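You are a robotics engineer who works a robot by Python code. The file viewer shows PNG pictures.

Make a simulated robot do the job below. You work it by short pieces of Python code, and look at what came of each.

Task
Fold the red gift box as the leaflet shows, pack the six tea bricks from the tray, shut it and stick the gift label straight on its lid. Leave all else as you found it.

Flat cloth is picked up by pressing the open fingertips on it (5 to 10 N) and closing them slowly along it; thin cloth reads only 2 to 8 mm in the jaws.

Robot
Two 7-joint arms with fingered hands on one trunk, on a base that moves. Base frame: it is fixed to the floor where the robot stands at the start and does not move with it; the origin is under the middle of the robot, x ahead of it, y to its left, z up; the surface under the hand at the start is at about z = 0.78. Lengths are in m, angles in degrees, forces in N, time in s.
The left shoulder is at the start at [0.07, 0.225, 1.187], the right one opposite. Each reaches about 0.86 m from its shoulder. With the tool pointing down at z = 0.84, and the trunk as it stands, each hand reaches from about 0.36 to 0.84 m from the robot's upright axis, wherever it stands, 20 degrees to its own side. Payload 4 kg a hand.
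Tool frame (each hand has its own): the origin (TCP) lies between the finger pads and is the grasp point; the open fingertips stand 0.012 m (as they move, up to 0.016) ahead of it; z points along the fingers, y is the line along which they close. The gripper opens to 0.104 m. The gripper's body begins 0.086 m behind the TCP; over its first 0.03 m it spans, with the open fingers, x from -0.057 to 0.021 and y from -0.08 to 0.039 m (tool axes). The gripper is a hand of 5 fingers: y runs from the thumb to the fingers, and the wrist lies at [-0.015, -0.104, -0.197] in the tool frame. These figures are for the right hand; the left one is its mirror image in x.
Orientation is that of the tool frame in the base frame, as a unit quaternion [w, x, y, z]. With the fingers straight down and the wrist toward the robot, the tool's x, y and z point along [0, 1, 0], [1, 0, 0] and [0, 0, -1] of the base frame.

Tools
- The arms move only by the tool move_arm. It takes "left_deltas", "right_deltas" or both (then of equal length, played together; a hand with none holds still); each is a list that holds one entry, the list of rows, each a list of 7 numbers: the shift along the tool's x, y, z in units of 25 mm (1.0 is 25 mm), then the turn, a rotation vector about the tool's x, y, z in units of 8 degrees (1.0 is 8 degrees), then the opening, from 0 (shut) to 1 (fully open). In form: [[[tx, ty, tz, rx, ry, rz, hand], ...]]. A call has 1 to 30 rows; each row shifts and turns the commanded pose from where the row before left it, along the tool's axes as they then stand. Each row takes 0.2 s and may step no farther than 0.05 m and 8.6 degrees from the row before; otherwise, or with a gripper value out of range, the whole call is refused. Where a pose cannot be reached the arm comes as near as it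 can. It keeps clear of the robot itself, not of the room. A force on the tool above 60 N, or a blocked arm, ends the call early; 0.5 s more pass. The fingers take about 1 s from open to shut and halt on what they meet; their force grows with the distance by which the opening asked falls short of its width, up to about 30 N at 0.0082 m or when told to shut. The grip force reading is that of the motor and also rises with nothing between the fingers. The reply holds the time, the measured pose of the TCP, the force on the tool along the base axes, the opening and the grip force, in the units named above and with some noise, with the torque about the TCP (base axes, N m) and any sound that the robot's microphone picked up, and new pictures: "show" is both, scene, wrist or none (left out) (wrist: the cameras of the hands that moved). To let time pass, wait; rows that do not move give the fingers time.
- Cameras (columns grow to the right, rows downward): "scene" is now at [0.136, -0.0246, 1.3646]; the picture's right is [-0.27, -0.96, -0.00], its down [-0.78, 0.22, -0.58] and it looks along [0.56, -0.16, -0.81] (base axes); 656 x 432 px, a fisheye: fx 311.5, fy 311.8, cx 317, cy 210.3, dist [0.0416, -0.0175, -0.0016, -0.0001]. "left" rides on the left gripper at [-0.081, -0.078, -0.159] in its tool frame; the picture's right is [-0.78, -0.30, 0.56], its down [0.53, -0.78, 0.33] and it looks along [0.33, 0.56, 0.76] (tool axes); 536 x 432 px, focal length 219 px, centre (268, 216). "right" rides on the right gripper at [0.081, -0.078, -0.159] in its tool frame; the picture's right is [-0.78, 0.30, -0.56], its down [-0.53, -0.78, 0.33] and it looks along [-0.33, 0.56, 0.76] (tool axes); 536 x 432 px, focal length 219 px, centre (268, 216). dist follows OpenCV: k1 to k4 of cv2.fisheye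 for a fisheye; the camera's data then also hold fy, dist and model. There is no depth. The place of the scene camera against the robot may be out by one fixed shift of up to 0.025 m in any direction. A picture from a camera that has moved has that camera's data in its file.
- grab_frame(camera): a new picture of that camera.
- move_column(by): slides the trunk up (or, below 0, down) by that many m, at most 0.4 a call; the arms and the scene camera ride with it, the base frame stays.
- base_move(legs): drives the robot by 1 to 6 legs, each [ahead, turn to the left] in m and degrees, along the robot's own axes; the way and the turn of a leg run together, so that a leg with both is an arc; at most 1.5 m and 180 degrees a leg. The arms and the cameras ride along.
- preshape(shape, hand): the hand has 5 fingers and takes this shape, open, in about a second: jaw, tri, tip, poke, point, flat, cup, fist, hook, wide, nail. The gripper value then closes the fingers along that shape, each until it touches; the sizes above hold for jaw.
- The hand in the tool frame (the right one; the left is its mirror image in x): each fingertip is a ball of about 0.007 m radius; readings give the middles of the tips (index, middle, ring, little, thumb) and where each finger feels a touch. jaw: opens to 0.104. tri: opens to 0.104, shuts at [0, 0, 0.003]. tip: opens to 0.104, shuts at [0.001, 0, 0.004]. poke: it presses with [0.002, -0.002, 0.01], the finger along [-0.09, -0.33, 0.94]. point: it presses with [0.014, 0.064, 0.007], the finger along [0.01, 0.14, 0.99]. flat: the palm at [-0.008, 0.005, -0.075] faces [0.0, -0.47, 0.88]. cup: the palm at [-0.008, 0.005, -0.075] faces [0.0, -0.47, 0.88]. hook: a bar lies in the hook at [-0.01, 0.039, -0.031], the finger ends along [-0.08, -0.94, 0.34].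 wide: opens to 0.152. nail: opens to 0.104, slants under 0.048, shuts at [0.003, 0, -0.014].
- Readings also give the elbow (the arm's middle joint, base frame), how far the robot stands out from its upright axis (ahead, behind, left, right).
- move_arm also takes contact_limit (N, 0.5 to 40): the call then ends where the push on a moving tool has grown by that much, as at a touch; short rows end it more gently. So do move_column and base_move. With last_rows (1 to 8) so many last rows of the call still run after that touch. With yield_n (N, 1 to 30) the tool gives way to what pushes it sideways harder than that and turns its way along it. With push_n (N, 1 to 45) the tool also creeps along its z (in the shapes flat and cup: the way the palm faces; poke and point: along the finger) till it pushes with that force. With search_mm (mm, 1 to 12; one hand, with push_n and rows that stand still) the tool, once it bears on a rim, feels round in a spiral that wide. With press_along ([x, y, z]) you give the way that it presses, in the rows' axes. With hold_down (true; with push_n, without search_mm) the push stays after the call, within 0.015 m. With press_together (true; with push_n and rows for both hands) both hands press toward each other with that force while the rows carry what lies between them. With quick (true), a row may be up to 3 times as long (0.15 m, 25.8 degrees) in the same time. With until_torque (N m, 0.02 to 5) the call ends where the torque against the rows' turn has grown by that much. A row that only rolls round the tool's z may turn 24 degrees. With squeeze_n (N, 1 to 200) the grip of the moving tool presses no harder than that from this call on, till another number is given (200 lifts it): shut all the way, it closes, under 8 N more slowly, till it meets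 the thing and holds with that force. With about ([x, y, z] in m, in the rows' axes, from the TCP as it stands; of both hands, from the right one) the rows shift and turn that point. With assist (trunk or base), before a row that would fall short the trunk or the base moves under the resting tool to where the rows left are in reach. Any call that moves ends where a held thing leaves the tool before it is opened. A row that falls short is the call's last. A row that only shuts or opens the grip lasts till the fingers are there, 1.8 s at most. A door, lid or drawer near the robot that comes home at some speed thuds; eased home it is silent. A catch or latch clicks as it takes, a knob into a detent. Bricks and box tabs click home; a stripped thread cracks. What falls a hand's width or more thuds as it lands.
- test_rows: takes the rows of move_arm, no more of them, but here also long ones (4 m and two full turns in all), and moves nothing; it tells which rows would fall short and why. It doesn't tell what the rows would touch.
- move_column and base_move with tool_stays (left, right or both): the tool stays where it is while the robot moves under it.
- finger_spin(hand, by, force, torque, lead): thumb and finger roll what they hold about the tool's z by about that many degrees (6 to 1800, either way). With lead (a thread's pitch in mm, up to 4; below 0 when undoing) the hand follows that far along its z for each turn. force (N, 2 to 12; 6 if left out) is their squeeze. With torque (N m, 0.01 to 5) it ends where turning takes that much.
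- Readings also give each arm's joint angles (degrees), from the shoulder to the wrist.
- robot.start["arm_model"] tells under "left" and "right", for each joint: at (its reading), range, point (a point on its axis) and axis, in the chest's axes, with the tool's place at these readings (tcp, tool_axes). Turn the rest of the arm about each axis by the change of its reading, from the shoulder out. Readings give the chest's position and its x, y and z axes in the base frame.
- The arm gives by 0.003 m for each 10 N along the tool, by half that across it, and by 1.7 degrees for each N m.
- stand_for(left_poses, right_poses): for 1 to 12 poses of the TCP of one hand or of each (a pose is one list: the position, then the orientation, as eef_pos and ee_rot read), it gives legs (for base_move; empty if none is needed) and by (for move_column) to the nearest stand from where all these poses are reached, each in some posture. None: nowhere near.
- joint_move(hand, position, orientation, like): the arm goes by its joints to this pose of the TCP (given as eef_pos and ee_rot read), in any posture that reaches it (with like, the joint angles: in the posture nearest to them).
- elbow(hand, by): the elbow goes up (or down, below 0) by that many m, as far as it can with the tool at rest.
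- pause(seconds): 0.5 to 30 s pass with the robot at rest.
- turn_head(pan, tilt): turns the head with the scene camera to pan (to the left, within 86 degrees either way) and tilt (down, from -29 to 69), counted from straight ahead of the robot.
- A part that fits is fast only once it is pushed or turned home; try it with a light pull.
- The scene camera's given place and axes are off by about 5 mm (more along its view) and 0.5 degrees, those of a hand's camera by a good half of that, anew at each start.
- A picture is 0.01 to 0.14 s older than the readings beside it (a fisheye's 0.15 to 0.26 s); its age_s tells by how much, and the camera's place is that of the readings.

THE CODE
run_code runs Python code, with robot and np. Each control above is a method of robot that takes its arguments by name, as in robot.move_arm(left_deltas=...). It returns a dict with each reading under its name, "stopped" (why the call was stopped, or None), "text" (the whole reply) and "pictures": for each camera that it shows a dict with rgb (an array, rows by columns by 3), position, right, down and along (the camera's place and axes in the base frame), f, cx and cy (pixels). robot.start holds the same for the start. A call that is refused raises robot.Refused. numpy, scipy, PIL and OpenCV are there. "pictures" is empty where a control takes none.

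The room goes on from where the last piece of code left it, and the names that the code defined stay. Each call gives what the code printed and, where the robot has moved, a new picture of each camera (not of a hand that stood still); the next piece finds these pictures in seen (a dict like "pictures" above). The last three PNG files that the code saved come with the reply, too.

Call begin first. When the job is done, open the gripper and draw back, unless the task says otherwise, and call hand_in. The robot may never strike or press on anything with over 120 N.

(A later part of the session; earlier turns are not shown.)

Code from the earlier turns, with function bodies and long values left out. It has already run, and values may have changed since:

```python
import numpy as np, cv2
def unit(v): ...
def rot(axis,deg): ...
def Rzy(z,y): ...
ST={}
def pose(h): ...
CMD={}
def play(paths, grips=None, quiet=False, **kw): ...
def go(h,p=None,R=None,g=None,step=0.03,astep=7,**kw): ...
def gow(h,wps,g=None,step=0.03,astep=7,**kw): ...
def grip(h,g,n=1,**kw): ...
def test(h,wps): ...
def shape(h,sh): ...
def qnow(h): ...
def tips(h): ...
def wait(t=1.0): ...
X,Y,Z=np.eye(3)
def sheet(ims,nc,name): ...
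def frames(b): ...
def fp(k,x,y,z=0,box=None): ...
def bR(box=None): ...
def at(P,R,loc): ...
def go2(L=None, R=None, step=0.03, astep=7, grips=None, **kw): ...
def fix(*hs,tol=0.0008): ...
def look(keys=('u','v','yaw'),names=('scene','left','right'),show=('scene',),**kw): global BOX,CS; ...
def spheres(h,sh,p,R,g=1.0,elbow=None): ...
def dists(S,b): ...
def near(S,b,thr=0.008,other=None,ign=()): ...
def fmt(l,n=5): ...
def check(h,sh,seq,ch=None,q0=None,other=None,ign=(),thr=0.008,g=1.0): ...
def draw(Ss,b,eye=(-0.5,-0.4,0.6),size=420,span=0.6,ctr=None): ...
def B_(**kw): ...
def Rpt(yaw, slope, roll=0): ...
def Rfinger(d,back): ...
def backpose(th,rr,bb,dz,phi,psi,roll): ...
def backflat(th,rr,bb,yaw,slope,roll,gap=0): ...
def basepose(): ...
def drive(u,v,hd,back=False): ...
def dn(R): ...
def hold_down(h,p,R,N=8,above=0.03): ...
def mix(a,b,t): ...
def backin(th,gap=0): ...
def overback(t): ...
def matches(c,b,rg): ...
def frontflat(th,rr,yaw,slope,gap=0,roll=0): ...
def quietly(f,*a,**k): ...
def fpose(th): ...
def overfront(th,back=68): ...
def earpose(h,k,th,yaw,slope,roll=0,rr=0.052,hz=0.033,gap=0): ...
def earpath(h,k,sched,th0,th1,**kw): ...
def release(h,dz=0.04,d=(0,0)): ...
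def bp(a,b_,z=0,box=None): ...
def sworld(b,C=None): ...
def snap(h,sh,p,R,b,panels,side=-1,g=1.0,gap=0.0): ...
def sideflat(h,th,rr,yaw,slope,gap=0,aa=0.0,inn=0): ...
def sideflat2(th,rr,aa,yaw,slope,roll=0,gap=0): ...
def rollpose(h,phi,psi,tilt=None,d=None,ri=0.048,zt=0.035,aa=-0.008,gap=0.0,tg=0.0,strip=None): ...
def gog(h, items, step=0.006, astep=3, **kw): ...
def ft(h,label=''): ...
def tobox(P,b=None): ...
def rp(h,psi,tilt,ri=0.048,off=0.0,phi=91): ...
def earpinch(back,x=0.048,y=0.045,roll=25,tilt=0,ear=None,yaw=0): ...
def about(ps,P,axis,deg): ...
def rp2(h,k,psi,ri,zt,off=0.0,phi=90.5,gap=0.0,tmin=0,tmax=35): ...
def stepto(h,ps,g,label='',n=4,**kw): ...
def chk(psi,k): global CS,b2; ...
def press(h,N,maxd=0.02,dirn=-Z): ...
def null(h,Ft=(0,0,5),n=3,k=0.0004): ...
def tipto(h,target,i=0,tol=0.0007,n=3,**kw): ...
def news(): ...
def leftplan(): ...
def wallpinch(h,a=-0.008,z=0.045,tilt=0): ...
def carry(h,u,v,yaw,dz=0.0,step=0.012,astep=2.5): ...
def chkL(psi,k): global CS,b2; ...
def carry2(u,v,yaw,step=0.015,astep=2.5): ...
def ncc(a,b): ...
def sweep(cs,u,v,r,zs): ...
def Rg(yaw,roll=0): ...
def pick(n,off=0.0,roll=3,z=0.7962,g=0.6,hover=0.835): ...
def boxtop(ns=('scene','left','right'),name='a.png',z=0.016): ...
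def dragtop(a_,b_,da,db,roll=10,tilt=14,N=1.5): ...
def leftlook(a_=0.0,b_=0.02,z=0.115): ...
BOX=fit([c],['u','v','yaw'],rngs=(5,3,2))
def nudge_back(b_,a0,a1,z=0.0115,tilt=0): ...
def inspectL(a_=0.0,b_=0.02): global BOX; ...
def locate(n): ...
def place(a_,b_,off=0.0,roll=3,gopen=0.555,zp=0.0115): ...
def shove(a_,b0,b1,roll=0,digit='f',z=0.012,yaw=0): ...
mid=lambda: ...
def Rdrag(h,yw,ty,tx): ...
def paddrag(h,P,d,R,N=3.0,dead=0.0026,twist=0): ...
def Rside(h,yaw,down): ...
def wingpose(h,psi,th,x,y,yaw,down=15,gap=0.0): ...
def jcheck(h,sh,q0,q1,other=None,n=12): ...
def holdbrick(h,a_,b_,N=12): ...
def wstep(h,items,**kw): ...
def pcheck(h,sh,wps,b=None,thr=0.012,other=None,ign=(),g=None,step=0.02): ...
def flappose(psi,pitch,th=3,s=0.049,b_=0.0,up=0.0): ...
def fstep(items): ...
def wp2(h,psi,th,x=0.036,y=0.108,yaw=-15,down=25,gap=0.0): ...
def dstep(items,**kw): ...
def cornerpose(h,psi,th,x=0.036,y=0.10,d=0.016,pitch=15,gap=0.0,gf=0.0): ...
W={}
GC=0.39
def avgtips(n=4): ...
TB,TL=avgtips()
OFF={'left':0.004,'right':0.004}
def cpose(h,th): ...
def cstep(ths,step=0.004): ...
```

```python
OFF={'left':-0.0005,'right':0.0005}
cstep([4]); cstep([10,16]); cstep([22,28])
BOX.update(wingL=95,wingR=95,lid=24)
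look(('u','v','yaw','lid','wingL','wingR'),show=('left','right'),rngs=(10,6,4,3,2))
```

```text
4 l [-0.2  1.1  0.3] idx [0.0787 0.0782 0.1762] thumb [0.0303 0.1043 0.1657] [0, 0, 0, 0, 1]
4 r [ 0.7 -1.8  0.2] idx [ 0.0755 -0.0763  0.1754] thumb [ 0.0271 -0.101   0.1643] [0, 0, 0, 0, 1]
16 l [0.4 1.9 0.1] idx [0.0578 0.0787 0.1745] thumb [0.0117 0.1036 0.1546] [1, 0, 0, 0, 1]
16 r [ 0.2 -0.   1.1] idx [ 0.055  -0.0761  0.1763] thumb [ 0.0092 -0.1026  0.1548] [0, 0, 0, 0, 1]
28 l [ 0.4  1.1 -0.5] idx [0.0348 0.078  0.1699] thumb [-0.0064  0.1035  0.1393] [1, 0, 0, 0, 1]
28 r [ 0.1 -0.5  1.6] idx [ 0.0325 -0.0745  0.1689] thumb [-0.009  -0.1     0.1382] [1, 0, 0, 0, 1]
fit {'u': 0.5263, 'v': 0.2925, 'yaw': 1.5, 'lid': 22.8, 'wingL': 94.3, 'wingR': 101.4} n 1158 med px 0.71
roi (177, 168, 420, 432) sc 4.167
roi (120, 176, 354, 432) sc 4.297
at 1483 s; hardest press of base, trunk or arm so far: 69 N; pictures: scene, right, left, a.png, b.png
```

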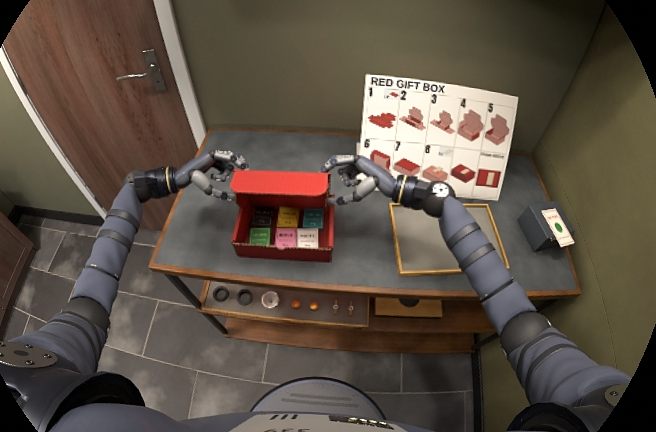

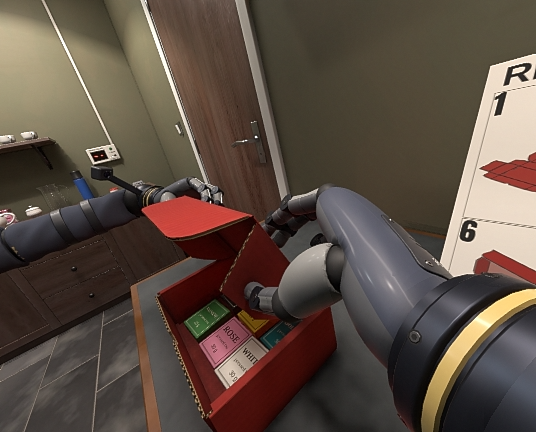

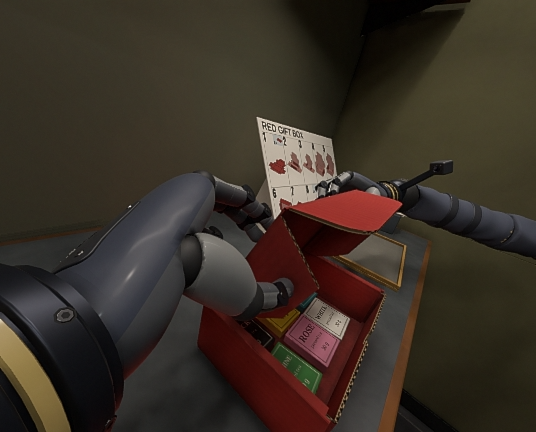

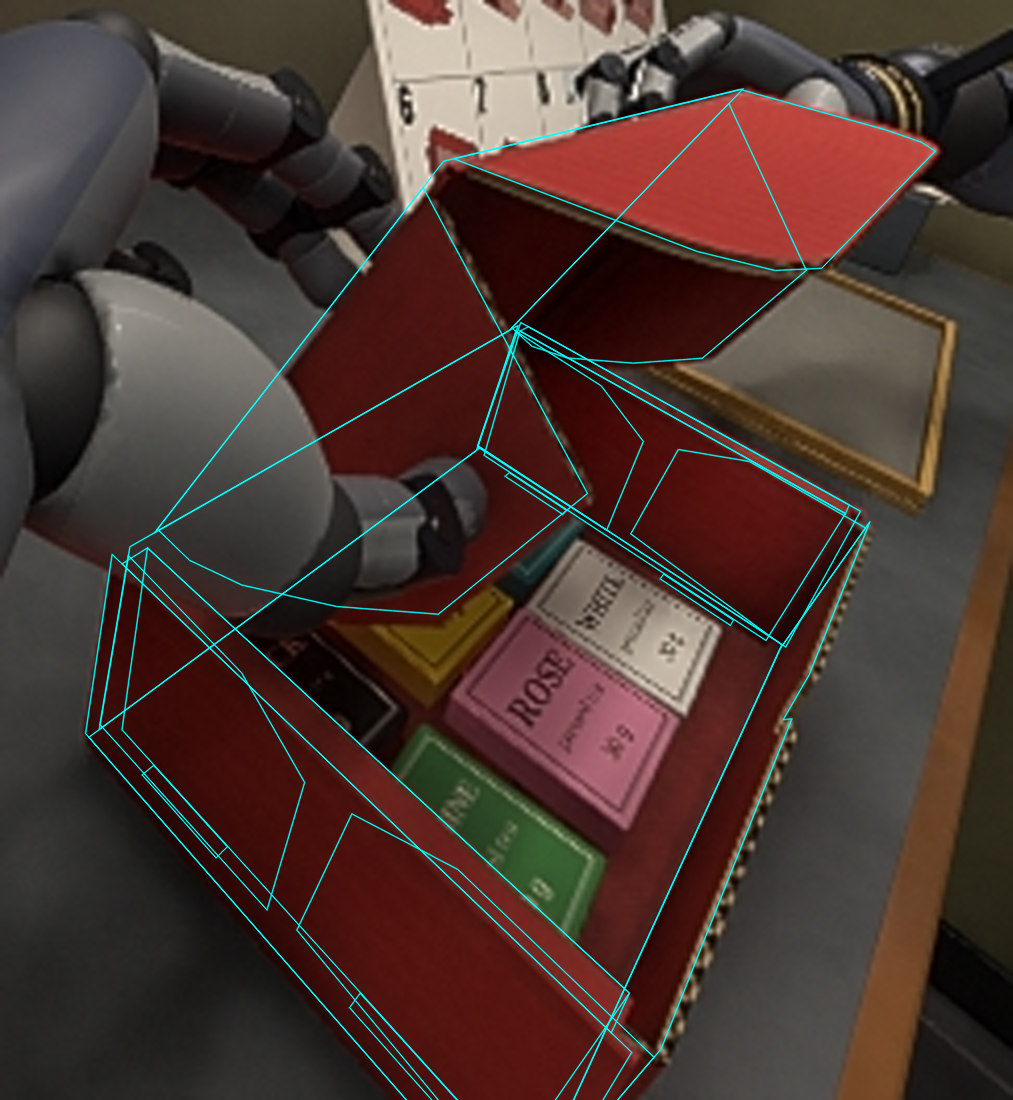

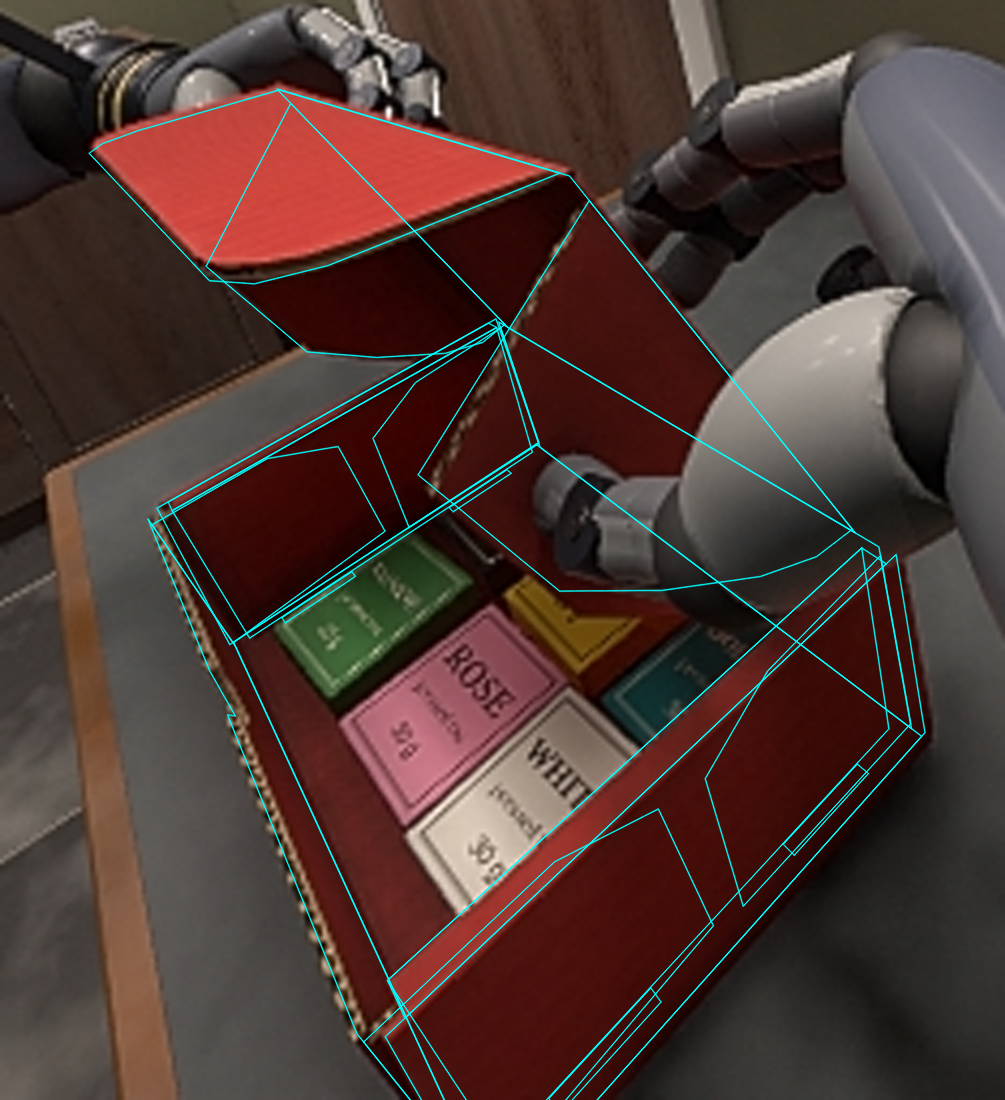

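```python
OFF={'left':-0.0005,'right':0.002}
cstep([34,40]); cstep([46,53])
BOX.update(wingL=95,wingR=95,lid=48)
look(('u','v','yaw','lid'),show=('left','right'),rngs=(10,6,4,3,2))
```

```text
40 l [0.5 1.  0.2] idx [0.0158 0.0788 0.1601] thumb [-0.0184  0.1051  0.1219] [1, 0, 0, 0, 1]
40 r [ 0.6 -0.5  1.8] idx [ 0.0126 -0.0794  0.1613] thumb [-0.0199 -0.1026  0.1218] [1, 0, 0, 0, 1]
53 l [ 0.2  1.4 -0.2] idx [-0.0031  0.0772  0.1444] thumb [-0.0275  0.1025  0.0996] [1, 0, 0, 0, 1]
53 r [ 1.7 -0.7  1.6] idx [-0.0063 -0.0783  0.144 ] thumb [-0.0298 -0.1028  0.098 ] [1, 0, 0, 0, 1]
fit {'u': 0.5222, 'v': 0.2927, 'yaw': 0.8, 'lid': 47.6} n 1037 med px 0.60
roi (185, 167, 424, 432) sc 4.151
roi (118, 175, 346, 432) sc 4.280
at 1489 s; hardest press of base, trunk or arm so far: 69 N; pictures: scene, right, left, a.png, b.png
```

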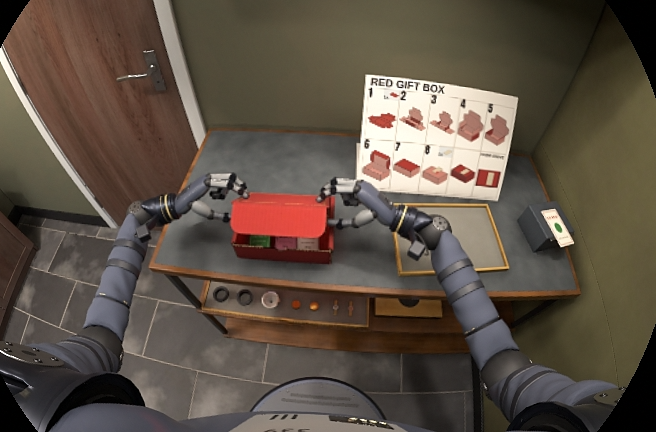

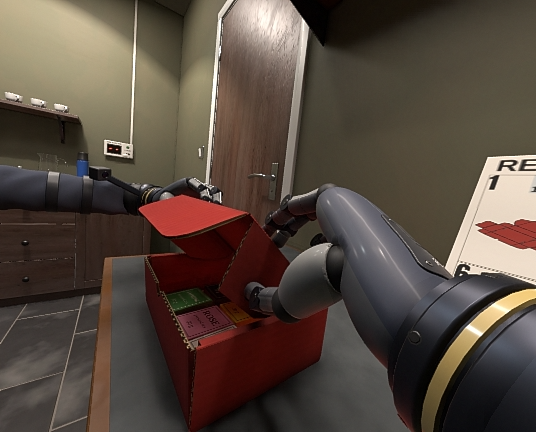

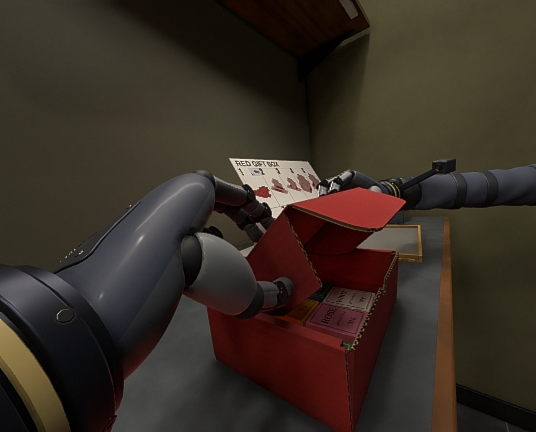

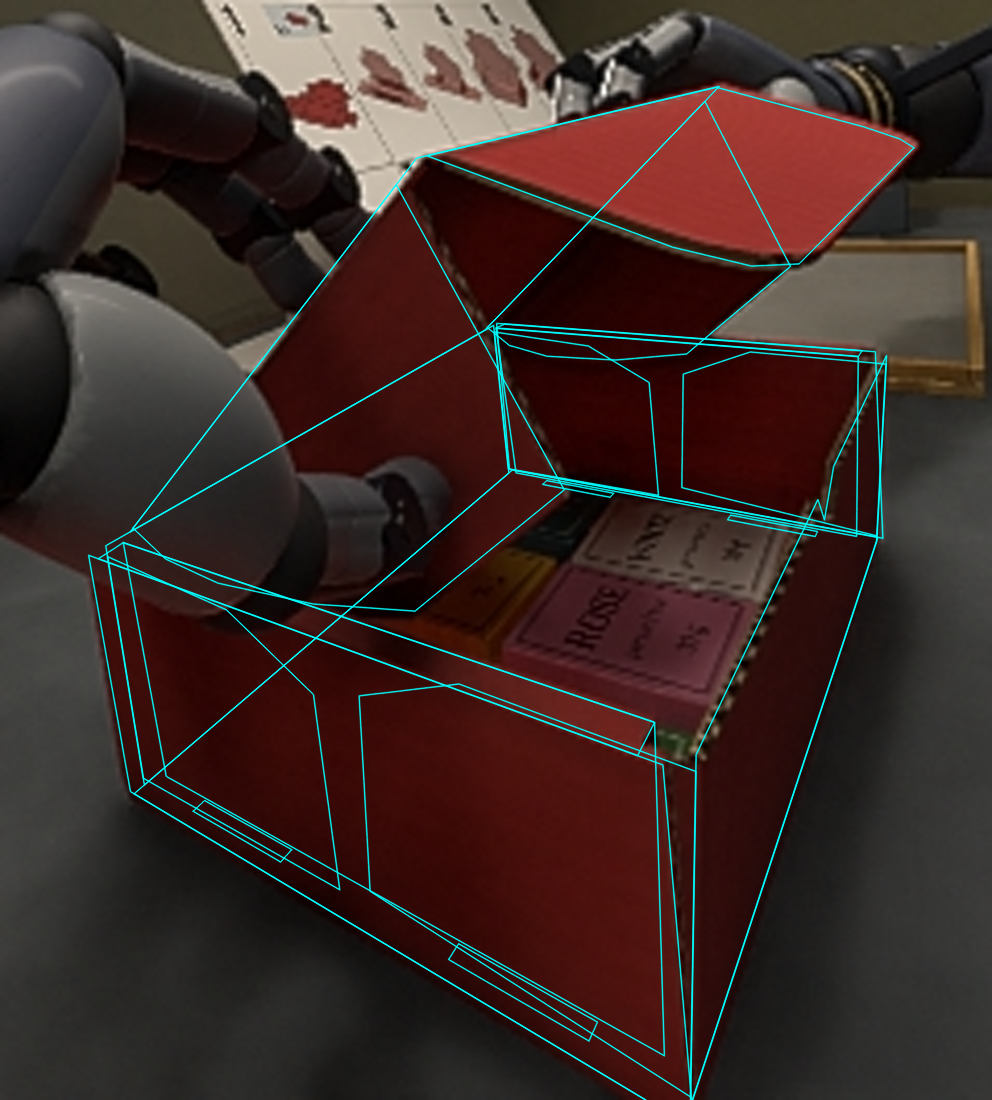

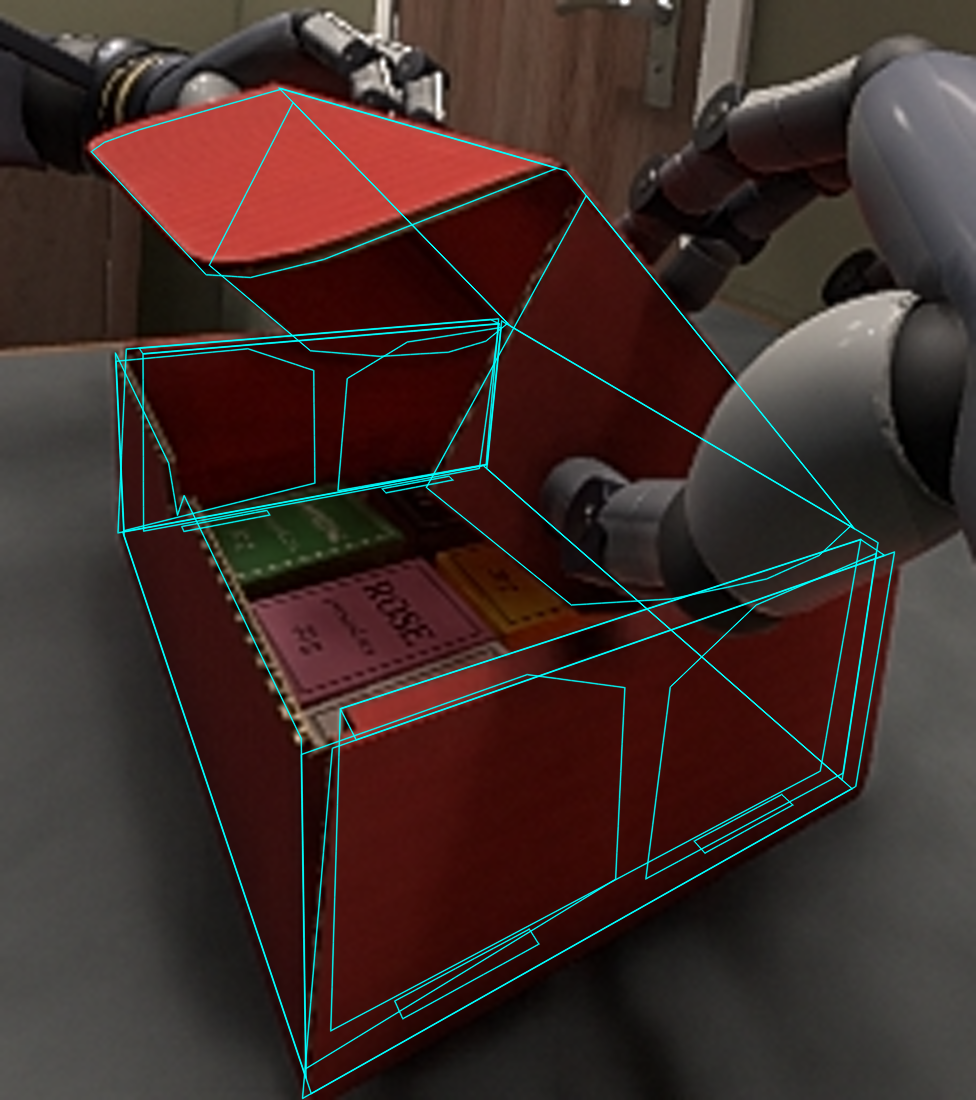

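```python
cstep([58,62])
OFF={'left':0.005,'right':0.007}; cstep([62])
BOX.update(wingL=89,wingR=89,lid=57)
look(('u','v','yaw','lid'),show=('left','right'),rngs=(6,4,3,2))
DG=0.058; GF=(DG-0.015)/0.104
def frontpose(psi,th,s=0.037,b0=-0.005,gap=0.0,lift=0.0,lean=0):
    b=B_(flap=psi,lid=th+90-BOX['back']); Tp=fp('flap',s,b0,-0.0105-gap,b)
    F=frames(b)['lid']; Tl=(np.linalg.inv(F)@np.r_[Tp,1])[:3]; dz=Tl[2]+0.0095+lift
    Fp=fp('lid',Tl[0]-np.sqrt(DG**2-dz**2),b0,-0.0095-lift,b); yv=unit(Fp-Tp)
    R=Rzy(np.cross(bR()@Y,yv),yv); R=rot(yv,lean)@R
    return (Tp+yv*(0.008+0.052*GF)-R[:,2]*0.003,R),b,GF
def backpose(b0=0.0,z=0.04,pitch=10,gap=0.0):
    R=bR()@rot(Y,-pitch)@Rzy(-Z,-Y); ps=at(bp(0.085,b0,z),R,[0,0,0.004])
    S=spheres('left','tri',*ps,0.03)
    for i in range(4):
        d=min(dists(spheres('left','tri',*ps,0.03),BOX)[k].min() for k in('back','lid')); ps=(ps[0]+bR()@X*(gap-d),R)
    return ps
bk=backpose(); SB=spheres('left','tri',*bk,0.03); print('back',tobox(bk[0]))
check('left','tri',[(bk,BOX,0.03)],thr=0.015)
for lean in(0,-15,15):
    print('lean',lean); o=check('right','tri',[frontpose(ps,th,gap=gp,lean=lean) for ps,th,gp in[(63,57,0.004),(80,57,0),(102,57,0),(102,69,0)]],other=SB,thr=0.008)
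sheet([draw([o[i][0],SB],o[i][1],eye=(-0.1,-1,0.3),ctr=bp(-0.05,0,0.15)) for i in(0,2,3)],3,'c.png')
```

```text
62 l [-0.7  1.6  0.3] idx [-0.0153  0.0771  0.13  ] thumb [-0.0323  0.1024  0.0822] [1, 0, 0, 0, 1]
62 r [-0.  -0.3  1.2] idx [-0.0176 -0.0775  0.1302] thumb [-0.0337 -0.1014  0.0825] [1, 0, 0, 0, 1]
62 l [-1.1  0.2  0. ] idx [-0.0151  0.0828  0.1322] thumb [-0.0321  0.1072  0.0842] [0, 0, 0, 0, 1]
62 r [ 0.3 -0.2  0.7] idx [-0.0165 -0.0819  0.1314] thumb [-0.0329 -0.1071  0.084 ] [1, 0, 0, 0, 1]
fit {'u': 0.518, 'v': 0.2934, 'yaw': -0.0, 'lid': 56.4} n 893 med px 0.59
roi (190, 166, 425, 429) sc 4.183
roi (119, 174, 342, 421) sc 4.453
back [[ 0.0928 -0.      0.0454]]
0 ik 0mm [ 45  19 -36  64  69 -74 -75] | lid/index2:-0 back/index2:-0 back/index3:2 lid/index1:2 back/index1:2
lean 0
0 ik 0mm [ 21 -17 -48 101 -27 -98  40] | lid/index3:0 lid/middle3:0 flap/thumb3:6
1 ik 0mm [ 18 -12 -55 103 -34 -90  47] | lid/middle3:0 lid/index3:0 flap/thumb3:2
2 ik 0mm [ 18  -9 -57 102 -39 -84  52] | lid/index3:0 lid/middle3:0 flap/thumb3:2
3 ik 0mm [ 15  -4 -65  99 -53 -77  65] | lid/index3:0 lid/middle3:0 flap/thumb3:2 front/thumb3:7
lean -15
0 ik 0mm [  31  -18  -57   91  -28 -109   42] | lid/index3:-1 lid/middle3:2 flap/thumb3:6
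1 ik 0mm [  29  -14  -64   93  -35 -103   49] | lid/index3:-1 lid/middle3:2 flap/thumb3:2
2 ik 0mm [  29  -12  -67   91  -39 -100   54] | lid/index3:-1 lid/middle3:2 flap/thumb3:2
3 ik 0mm [ 26  -9 -76  88 -50 -96  66] | lid/index3:-1 lid/middle3:2 flap/thumb3:2 front/thumb3:7
lean 15
0 ik 0mm [  9 -21 -37 109 -24 -85  33] | lid/middle3:-2 lid/index3:2 flap/thumb3:6
1 ik 0mm [  5 -15 -42 110 -30 -72  38] | lid/middle3:-1 lid/index3:2 flap/thumb3:2
2 ik 0mm [  3 -12 -43 109 -34 -64  42] | lid/middle3:-1 lid/index3:2 flap/thumb3:2 flap/ring2:4 lid/ring2:4
3 ik 0mm [ -3  -7 -47 105 -50 -48  56] | lid/middle3:-1 lid/index3:2 flap/thumb3:2 flap/ring2:4 lid/ring2:4
at 1493 s; hardest press of base, trunk or arm so far: 69 N; pictures: scene, right, left, a.png, b.png, c.png
```

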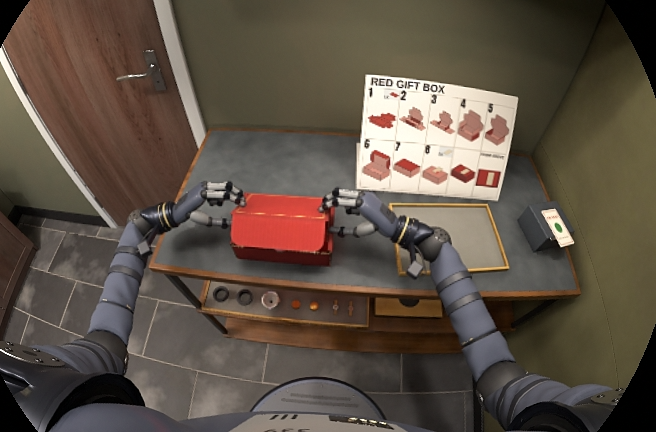

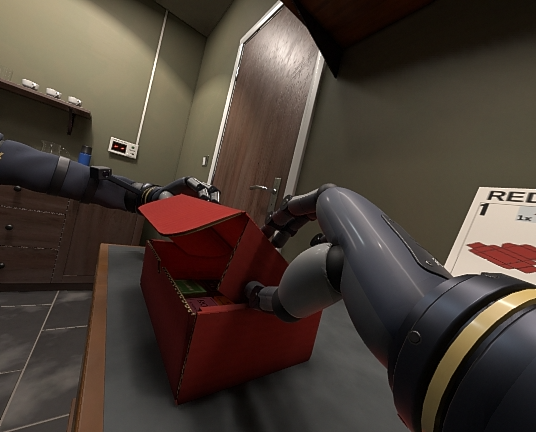

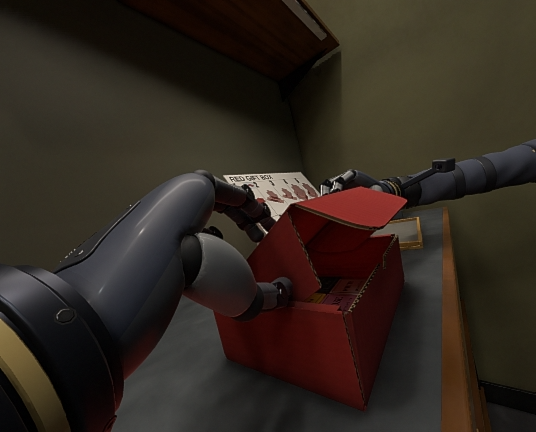

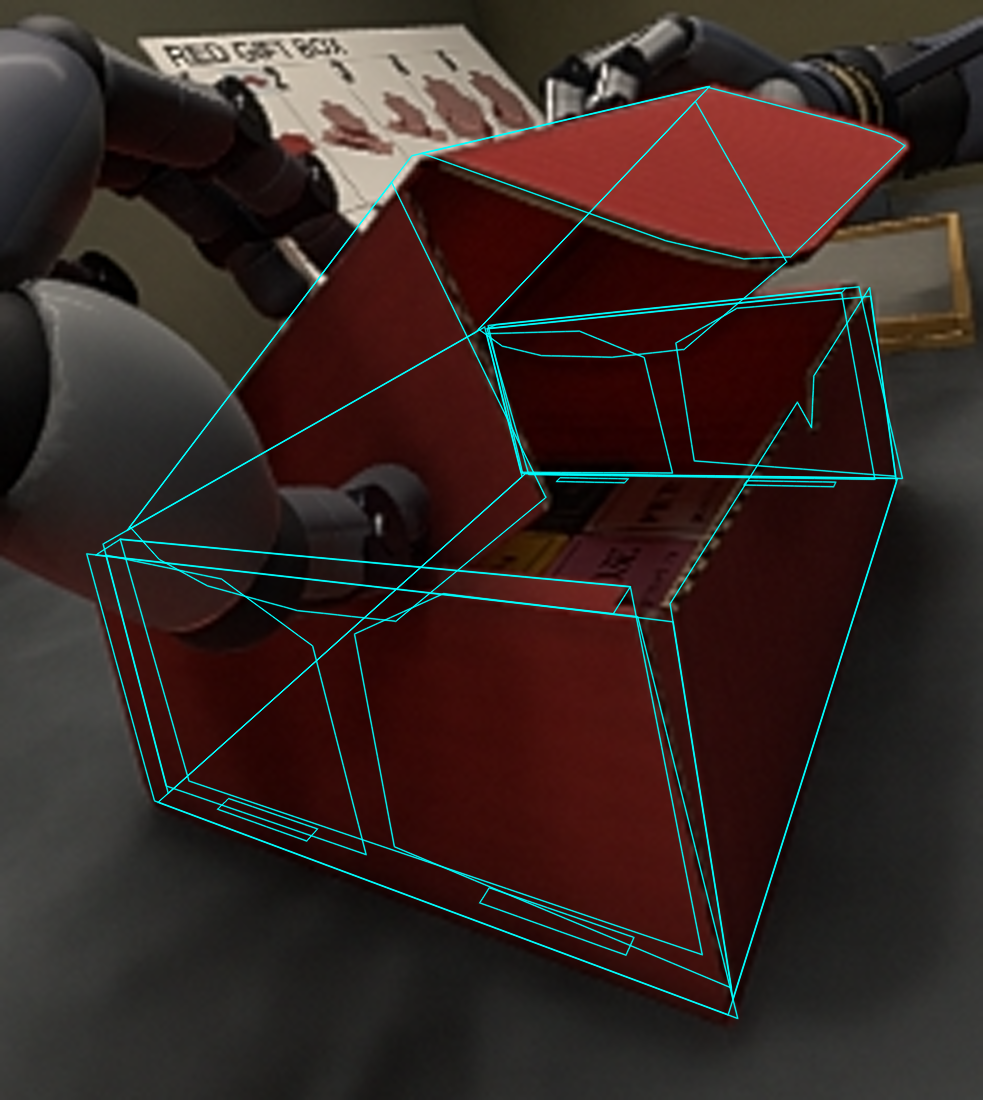

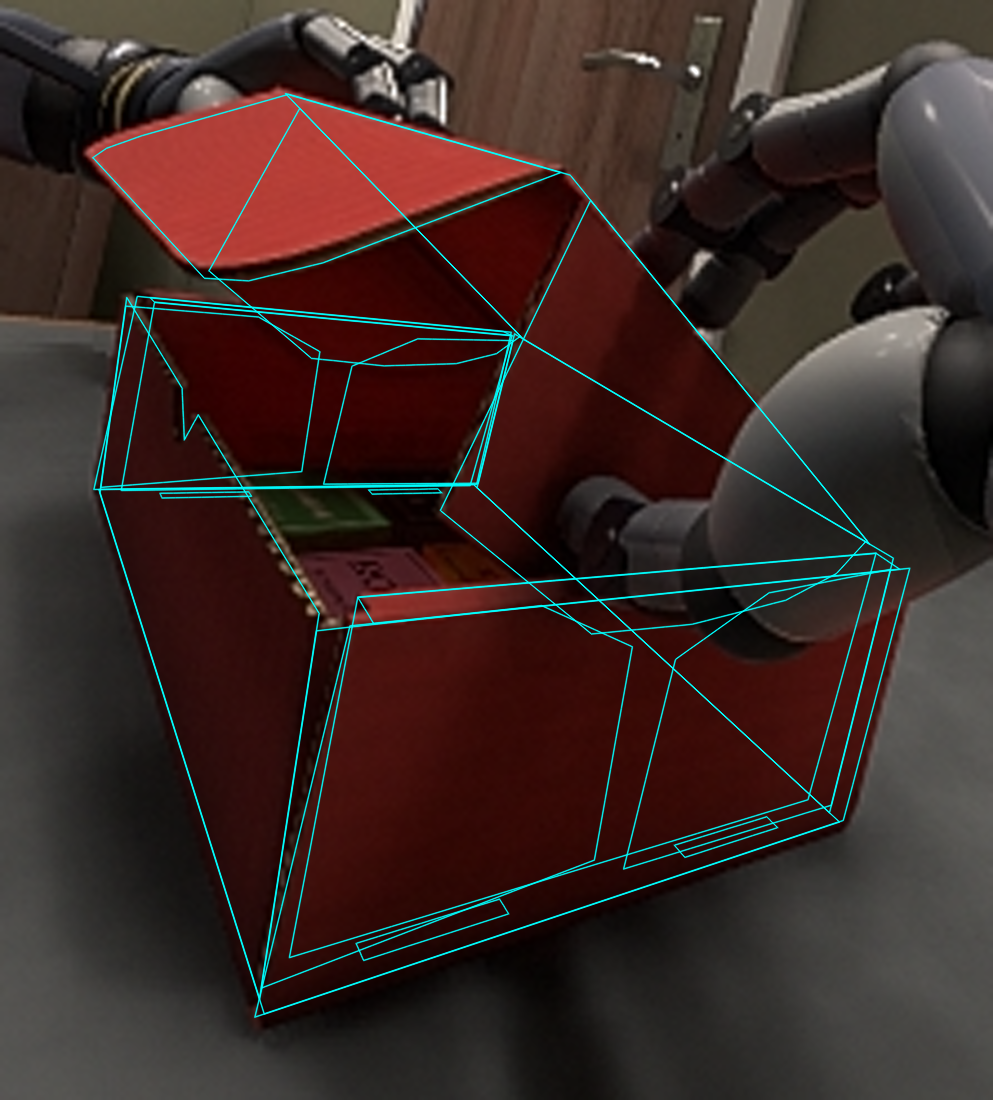

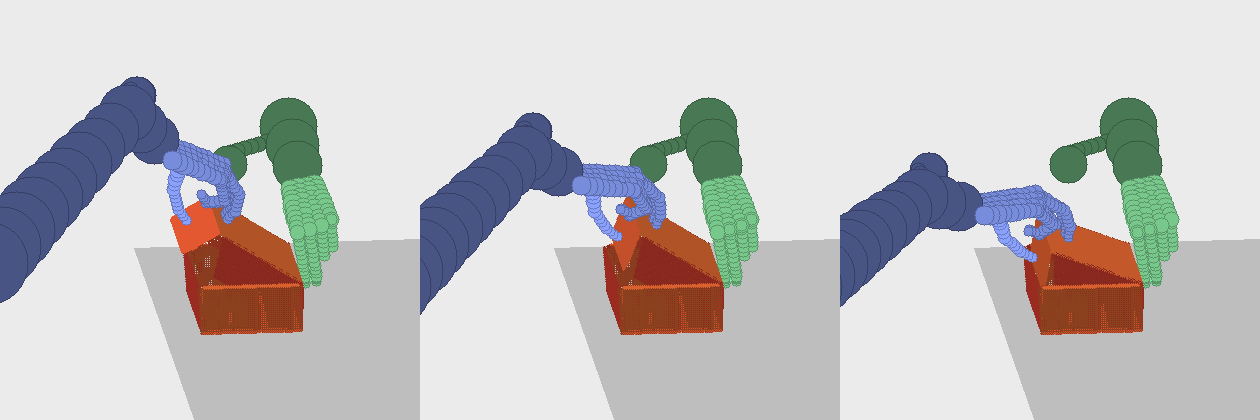

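```python
DG=0.062; GF=(DG-0.015)/0.104
def frontpose(psi,th,s=0.037,b0=-0.02,gap=0.0,lift=0.0,db=0.02,lean=0):
    b=B_(flap=psi,lid=th+90-BOX['back']); Tp=fp('flap',s,b0,-0.0105-gap,b)
    F=frames(b)['lid']; Tl=(np.linalg.inv(F)@np.r_[Tp,1])[:3]; dz=Tl[2]+0.0095+lift
    Fp=fp('lid',Tl[0]-np.sqrt(DG**2-dz**2-db**2),b0+db,-0.0095-lift,b); yv=unit(Fp-Tp)
    nl=F[:3,2]; xv=unit(np.cross(yv,nl)); xv=xv*np.sign(xv[1])
    R=Rzy(np.cross(xv,yv),yv); R=rot(yv,lean)@R
    return (Tp+yv*(0.008+0.052*GF)-R[:,2]*0.003,R),b,GF
SLn=spheres('left','tri',*pose('left'),GC)
for db,lean in((0.02,0),(0.02,15),(0.012,12)):
    print(db,lean); o=check('right','tri',[frontpose(ps,th,gap=gp,db=db,lean=lean) for ps,th,gp in[(63,56,0.004),(102,57,0),(102,69,0)]],other=SLn,thr=0.008)
    f0=frontpose(63,56,gap=0.004,db=db,lean=lean)[0]; p,R=CMD['right']
    wr=[(p+[0.003,-0.03,0.025],R),(p+[-0.01,-0.04,0.07],R),(f0[0]+[-0.01,-0.03,0.06],f0[1]),(f0[0]+[0,0,0.015],f0[1])]
    pcheck('right','tri',wr,other=SLn,thr=0.01,g=GF)
    test('right',wr+[frontpose(ps,th,db=db,lean=lean)[0] for ps,th in[(63,56),(102,57),(102,69)]])
```

```text
0.02 0
0 ik 0mm [ 22  -8 -39 109   2 -88  28] | lid/index3:0 lid/middle3:0 flap/thumb3:6
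1 ik 0mm [ 13   0 -40 111   1 -61  27] | lid/middle3:0 lid/index3:0 flap/thumb3:2 flap/ring2:2 flap/ring3:2
2 ik 0mm [  4   3 -43 110 -11 -43  27] | lid/middle3:0 lid/index3:0 flap/thumb3:2 flap/ring2:2 flap/ring3:2
right ik 0mm margin 16 [ 29  -2 -45 110   9 -90  38] 
every row is in reach
right fingertips at the last pose, as now bent (base frame): [[0.546, 0.171, 0.896], [0.551, 0.154, 0.892], [0.497, 0.119, 0.921], [0.496, 0.106, 0.924], [0.502, 0.156, 0.866]]
0.02 15
0 ik 0mm [ 20  -1 -35 109  19 -79  33] | lid/middle3:-2 lid/index3:2 flap/thumb3:6
1 ik 0mm [ 12   5 -36 109  22 -51  24] | lid/ring2:-2 lid/ring3:-2 lid/middle3:-1 flap/ring3:1 lid/little2:2
2 ik 0mm [  6   8 -39 108  17 -34  18] | lid/ring2:-2 lid/ring3:-2 lid/middle3:-1 flap/ring3:1 lid/little2:2
right ik 0mm margin 24 [ 27   4 -41 111  23 -78  41] 
every row is in reach
right fingertips at the last pose, as now bent (base frame): [[0.545, 0.171, 0.898], [0.551, 0.155, 0.891], [0.505, 0.108, 0.911], [0.505, 0.095, 0.912], [0.501, 0.157, 0.866]]
0.012 12
0 ik 0mm [ 22  -4 -41 110   5 -86  40] | lid/middle3:-1 lid/index3:2 flap/thumb3:6
1 ik 0mm [ 14   3 -43 112  -3 -62  41] | lid/ring2:-1 lid/ring3:-1 flap/ring2:-1 flap/ring3:-1 lid/middle3:-1
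2 ik 0mm [  6   5 -46 110 -17 -45  43] | lid/ring2:-1 lid/ring3:-1 flap/ring2:-1 flap/ring3:-1 lid/middle3:-1
right ik 0mm margin 17 [ 25  -3 -42 111   7 -89  43] 
every row is in reach
right fingertips at the last pose, as now bent (base frame): [[0.548, 0.163, 0.895], [0.551, 0.146, 0.89], [0.495, 0.114, 0.917], [0.492, 0.101, 0.919], [0.501, 0.156, 0.866]]
at 1493 s; hardest press of base, trunk or arm so far: 69 N; pictures: scene
```

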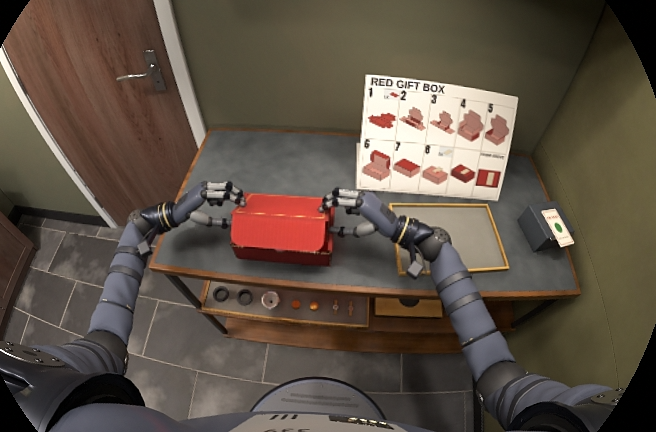

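```python
FP=dict(db=0.016,lean=-6,b0=-0.015)
p,R=CMD['right']
gow('right',[(p+[0.002,-0.008,0.008],R)],step=0.004,quiet=True)
gow('right',[(p+[0.003,-0.03,0.025],R),(p+[-0.01,-0.04,0.07],R)],step=0.015,quiet=True)
look(('u','v','yaw','lid','flap'),show=(),rngs=(6,4,3,2))
th=BOX['lid']+BOX['back']-90; f0=frontpose(63,th,gap=0.005,**FP)[0]
gow('right',[(f0[0]+[-0.01,-0.03,0.06],f0[1]),(f0[0]+[0,0,0.015],f0[1])],g=GF,quiet=True); fix('right')
print(qnow('right'),np.round(ST['left_force'],1))
look(('u','v','yaw','lid','flap'),show=('left','right'),rngs=(6,4,3,2))
```

```text
fit {'u': 0.5181, 'v': 0.2934, 'yaw': -0.0, 'lid': 56.1, 'flap': 67.6} n 1004 med px 0.57
t=1499.1 | R p=[0.4651 0.2861 0.9429] F=[-0.7 -0.5 -0.3] op=0.0462 err=[ 0.3 -0.2  0.3] 0.4deg
   > left_touch: [[-0.0096, 0.0226, 0.0057], -, -, -, -]
[ 45.5   2.8 -62.8 106.   14.1 -95.2  56.5] [-0.1  0.1  0.2]
fit {'u': 0.5173, 'v': 0.2918, 'yaw': -0.9, 'lid': 56.7, 'flap': 63.7} n 586 med px 0.77
roi (189, 166, 425, 428) sc 4.198
roi (118, 147, 343, 380) sc 4.721
at 1499 s; hardest press of base, trunk or arm so far: 69 N; pictures: scene, right, a.png, b.png
```

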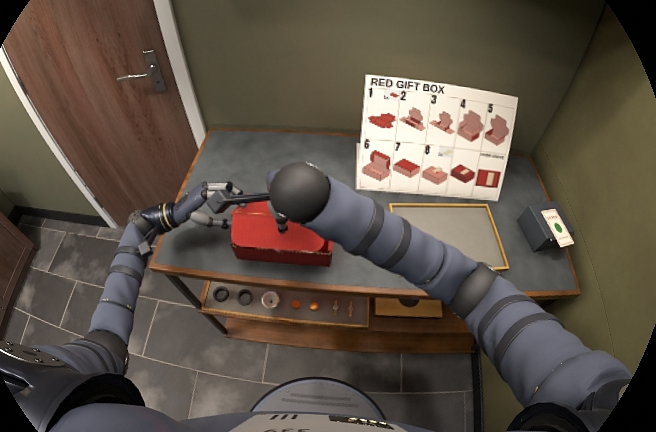

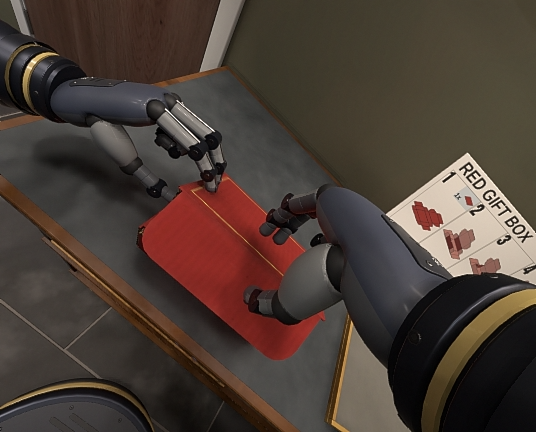

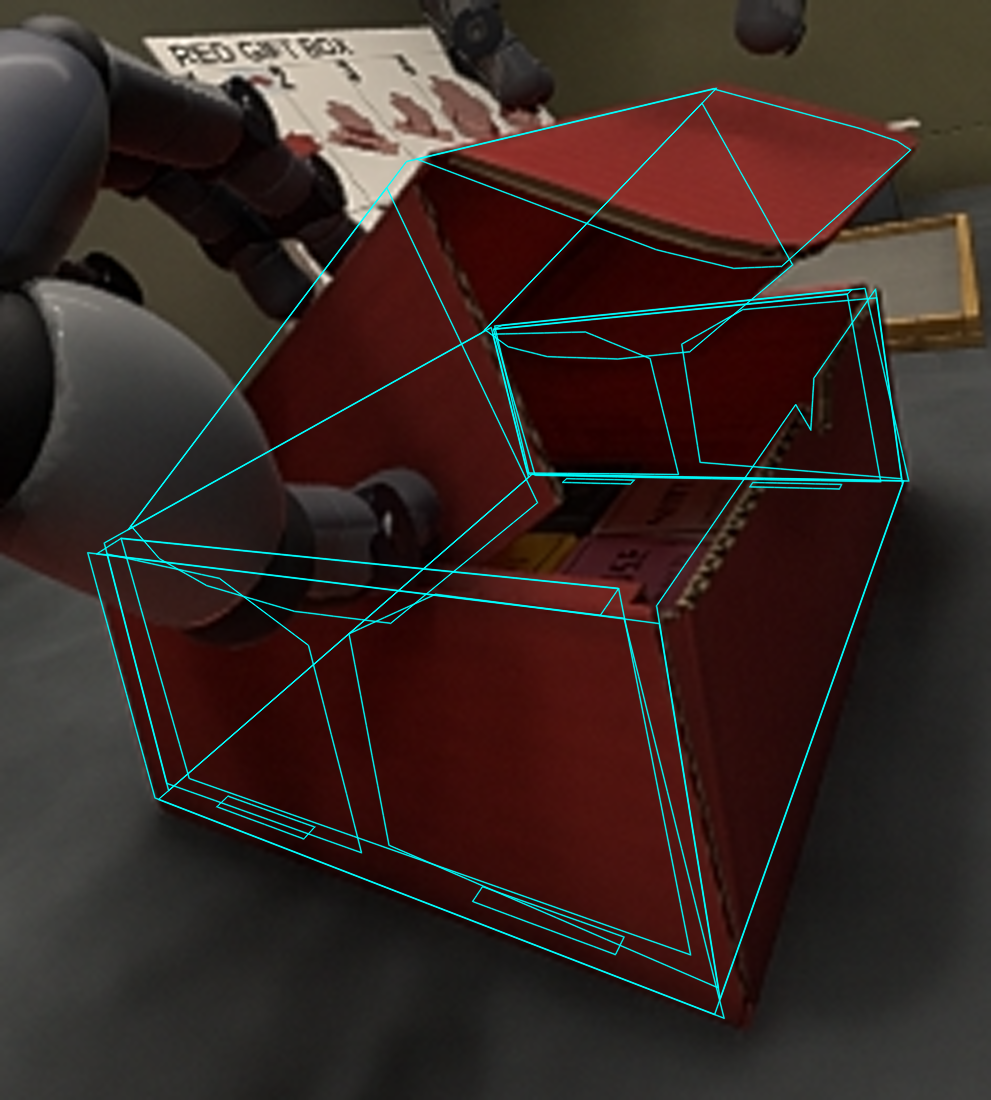

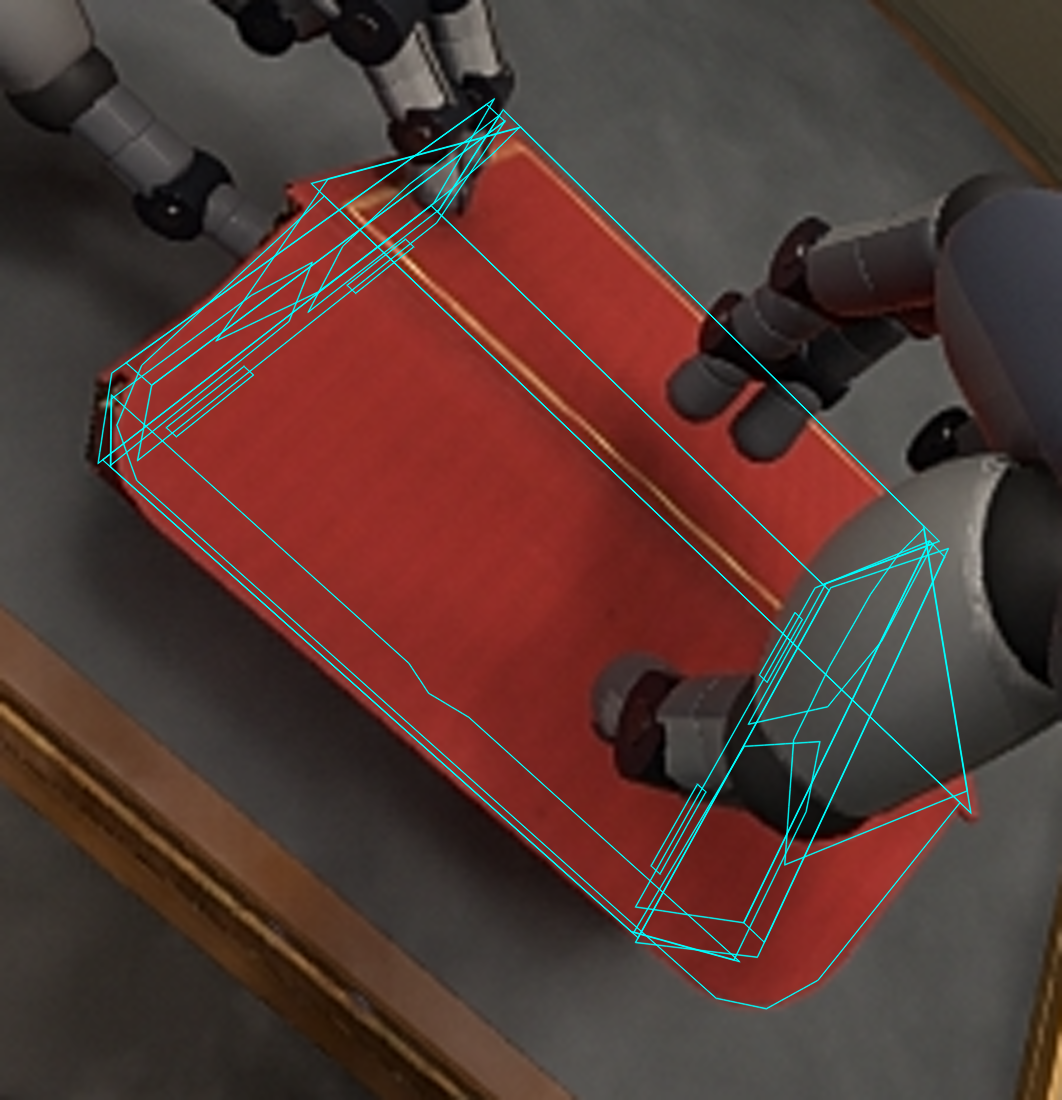

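```python
BOX.update(u=0.514,yaw=0.5,lid=55.5)
look(('u','v','yaw','lid','flap'),show=('left',),rngs=(10,8,6,4,3,2))
f0=frontpose(BOX['flap'],58,gap=0.003,**FP)[0]
go('right',*f0,step=0.003,quiet=True); grip('right',GF,n=2)
print(tobox(tips('right'))[[0,1,4]])
look(('u','v','yaw','lid','flap'),show=('left','right'),rngs=(6,4,3,2))
```

```text
fit {'u': 0.5175, 'v': 0.2916, 'yaw': -0.8, 'lid': 56.7, 'flap': 63.6} n 575 med px 0.70
roi (189, 166, 425, 427) sc 4.215
t=1502.1 | R p=[0.4626 0.2843 0.9226] F=[0.5 0.  0.3] op=0.0475 err=[ 0.4 -1.   1.3] 0.2deg
   > left_touch: [[-0.0104, 0.0217, 0.0062], -, -, -, -]
   > right_touch: [[0.0094, 0.0276, 0.0083], -, -, -, -]
[[-0.0269  0.0092  0.1415]
 [-0.0226 -0.0079  0.1402]
 [-0.0854 -0.0159  0.1356]]
fit {'u': 0.5168, 'v': 0.2923, 'yaw': -0.6, 'lid': 56.5, 'flap': 64.2} n 660 med px 0.76
roi (189, 166, 425, 428) sc 4.198
roi (112, 142, 356, 378) sc 4.508
at 1502 s; hardest press of base, trunk or arm so far: 69 N; pictures: scene, right, a.png, b.png
```

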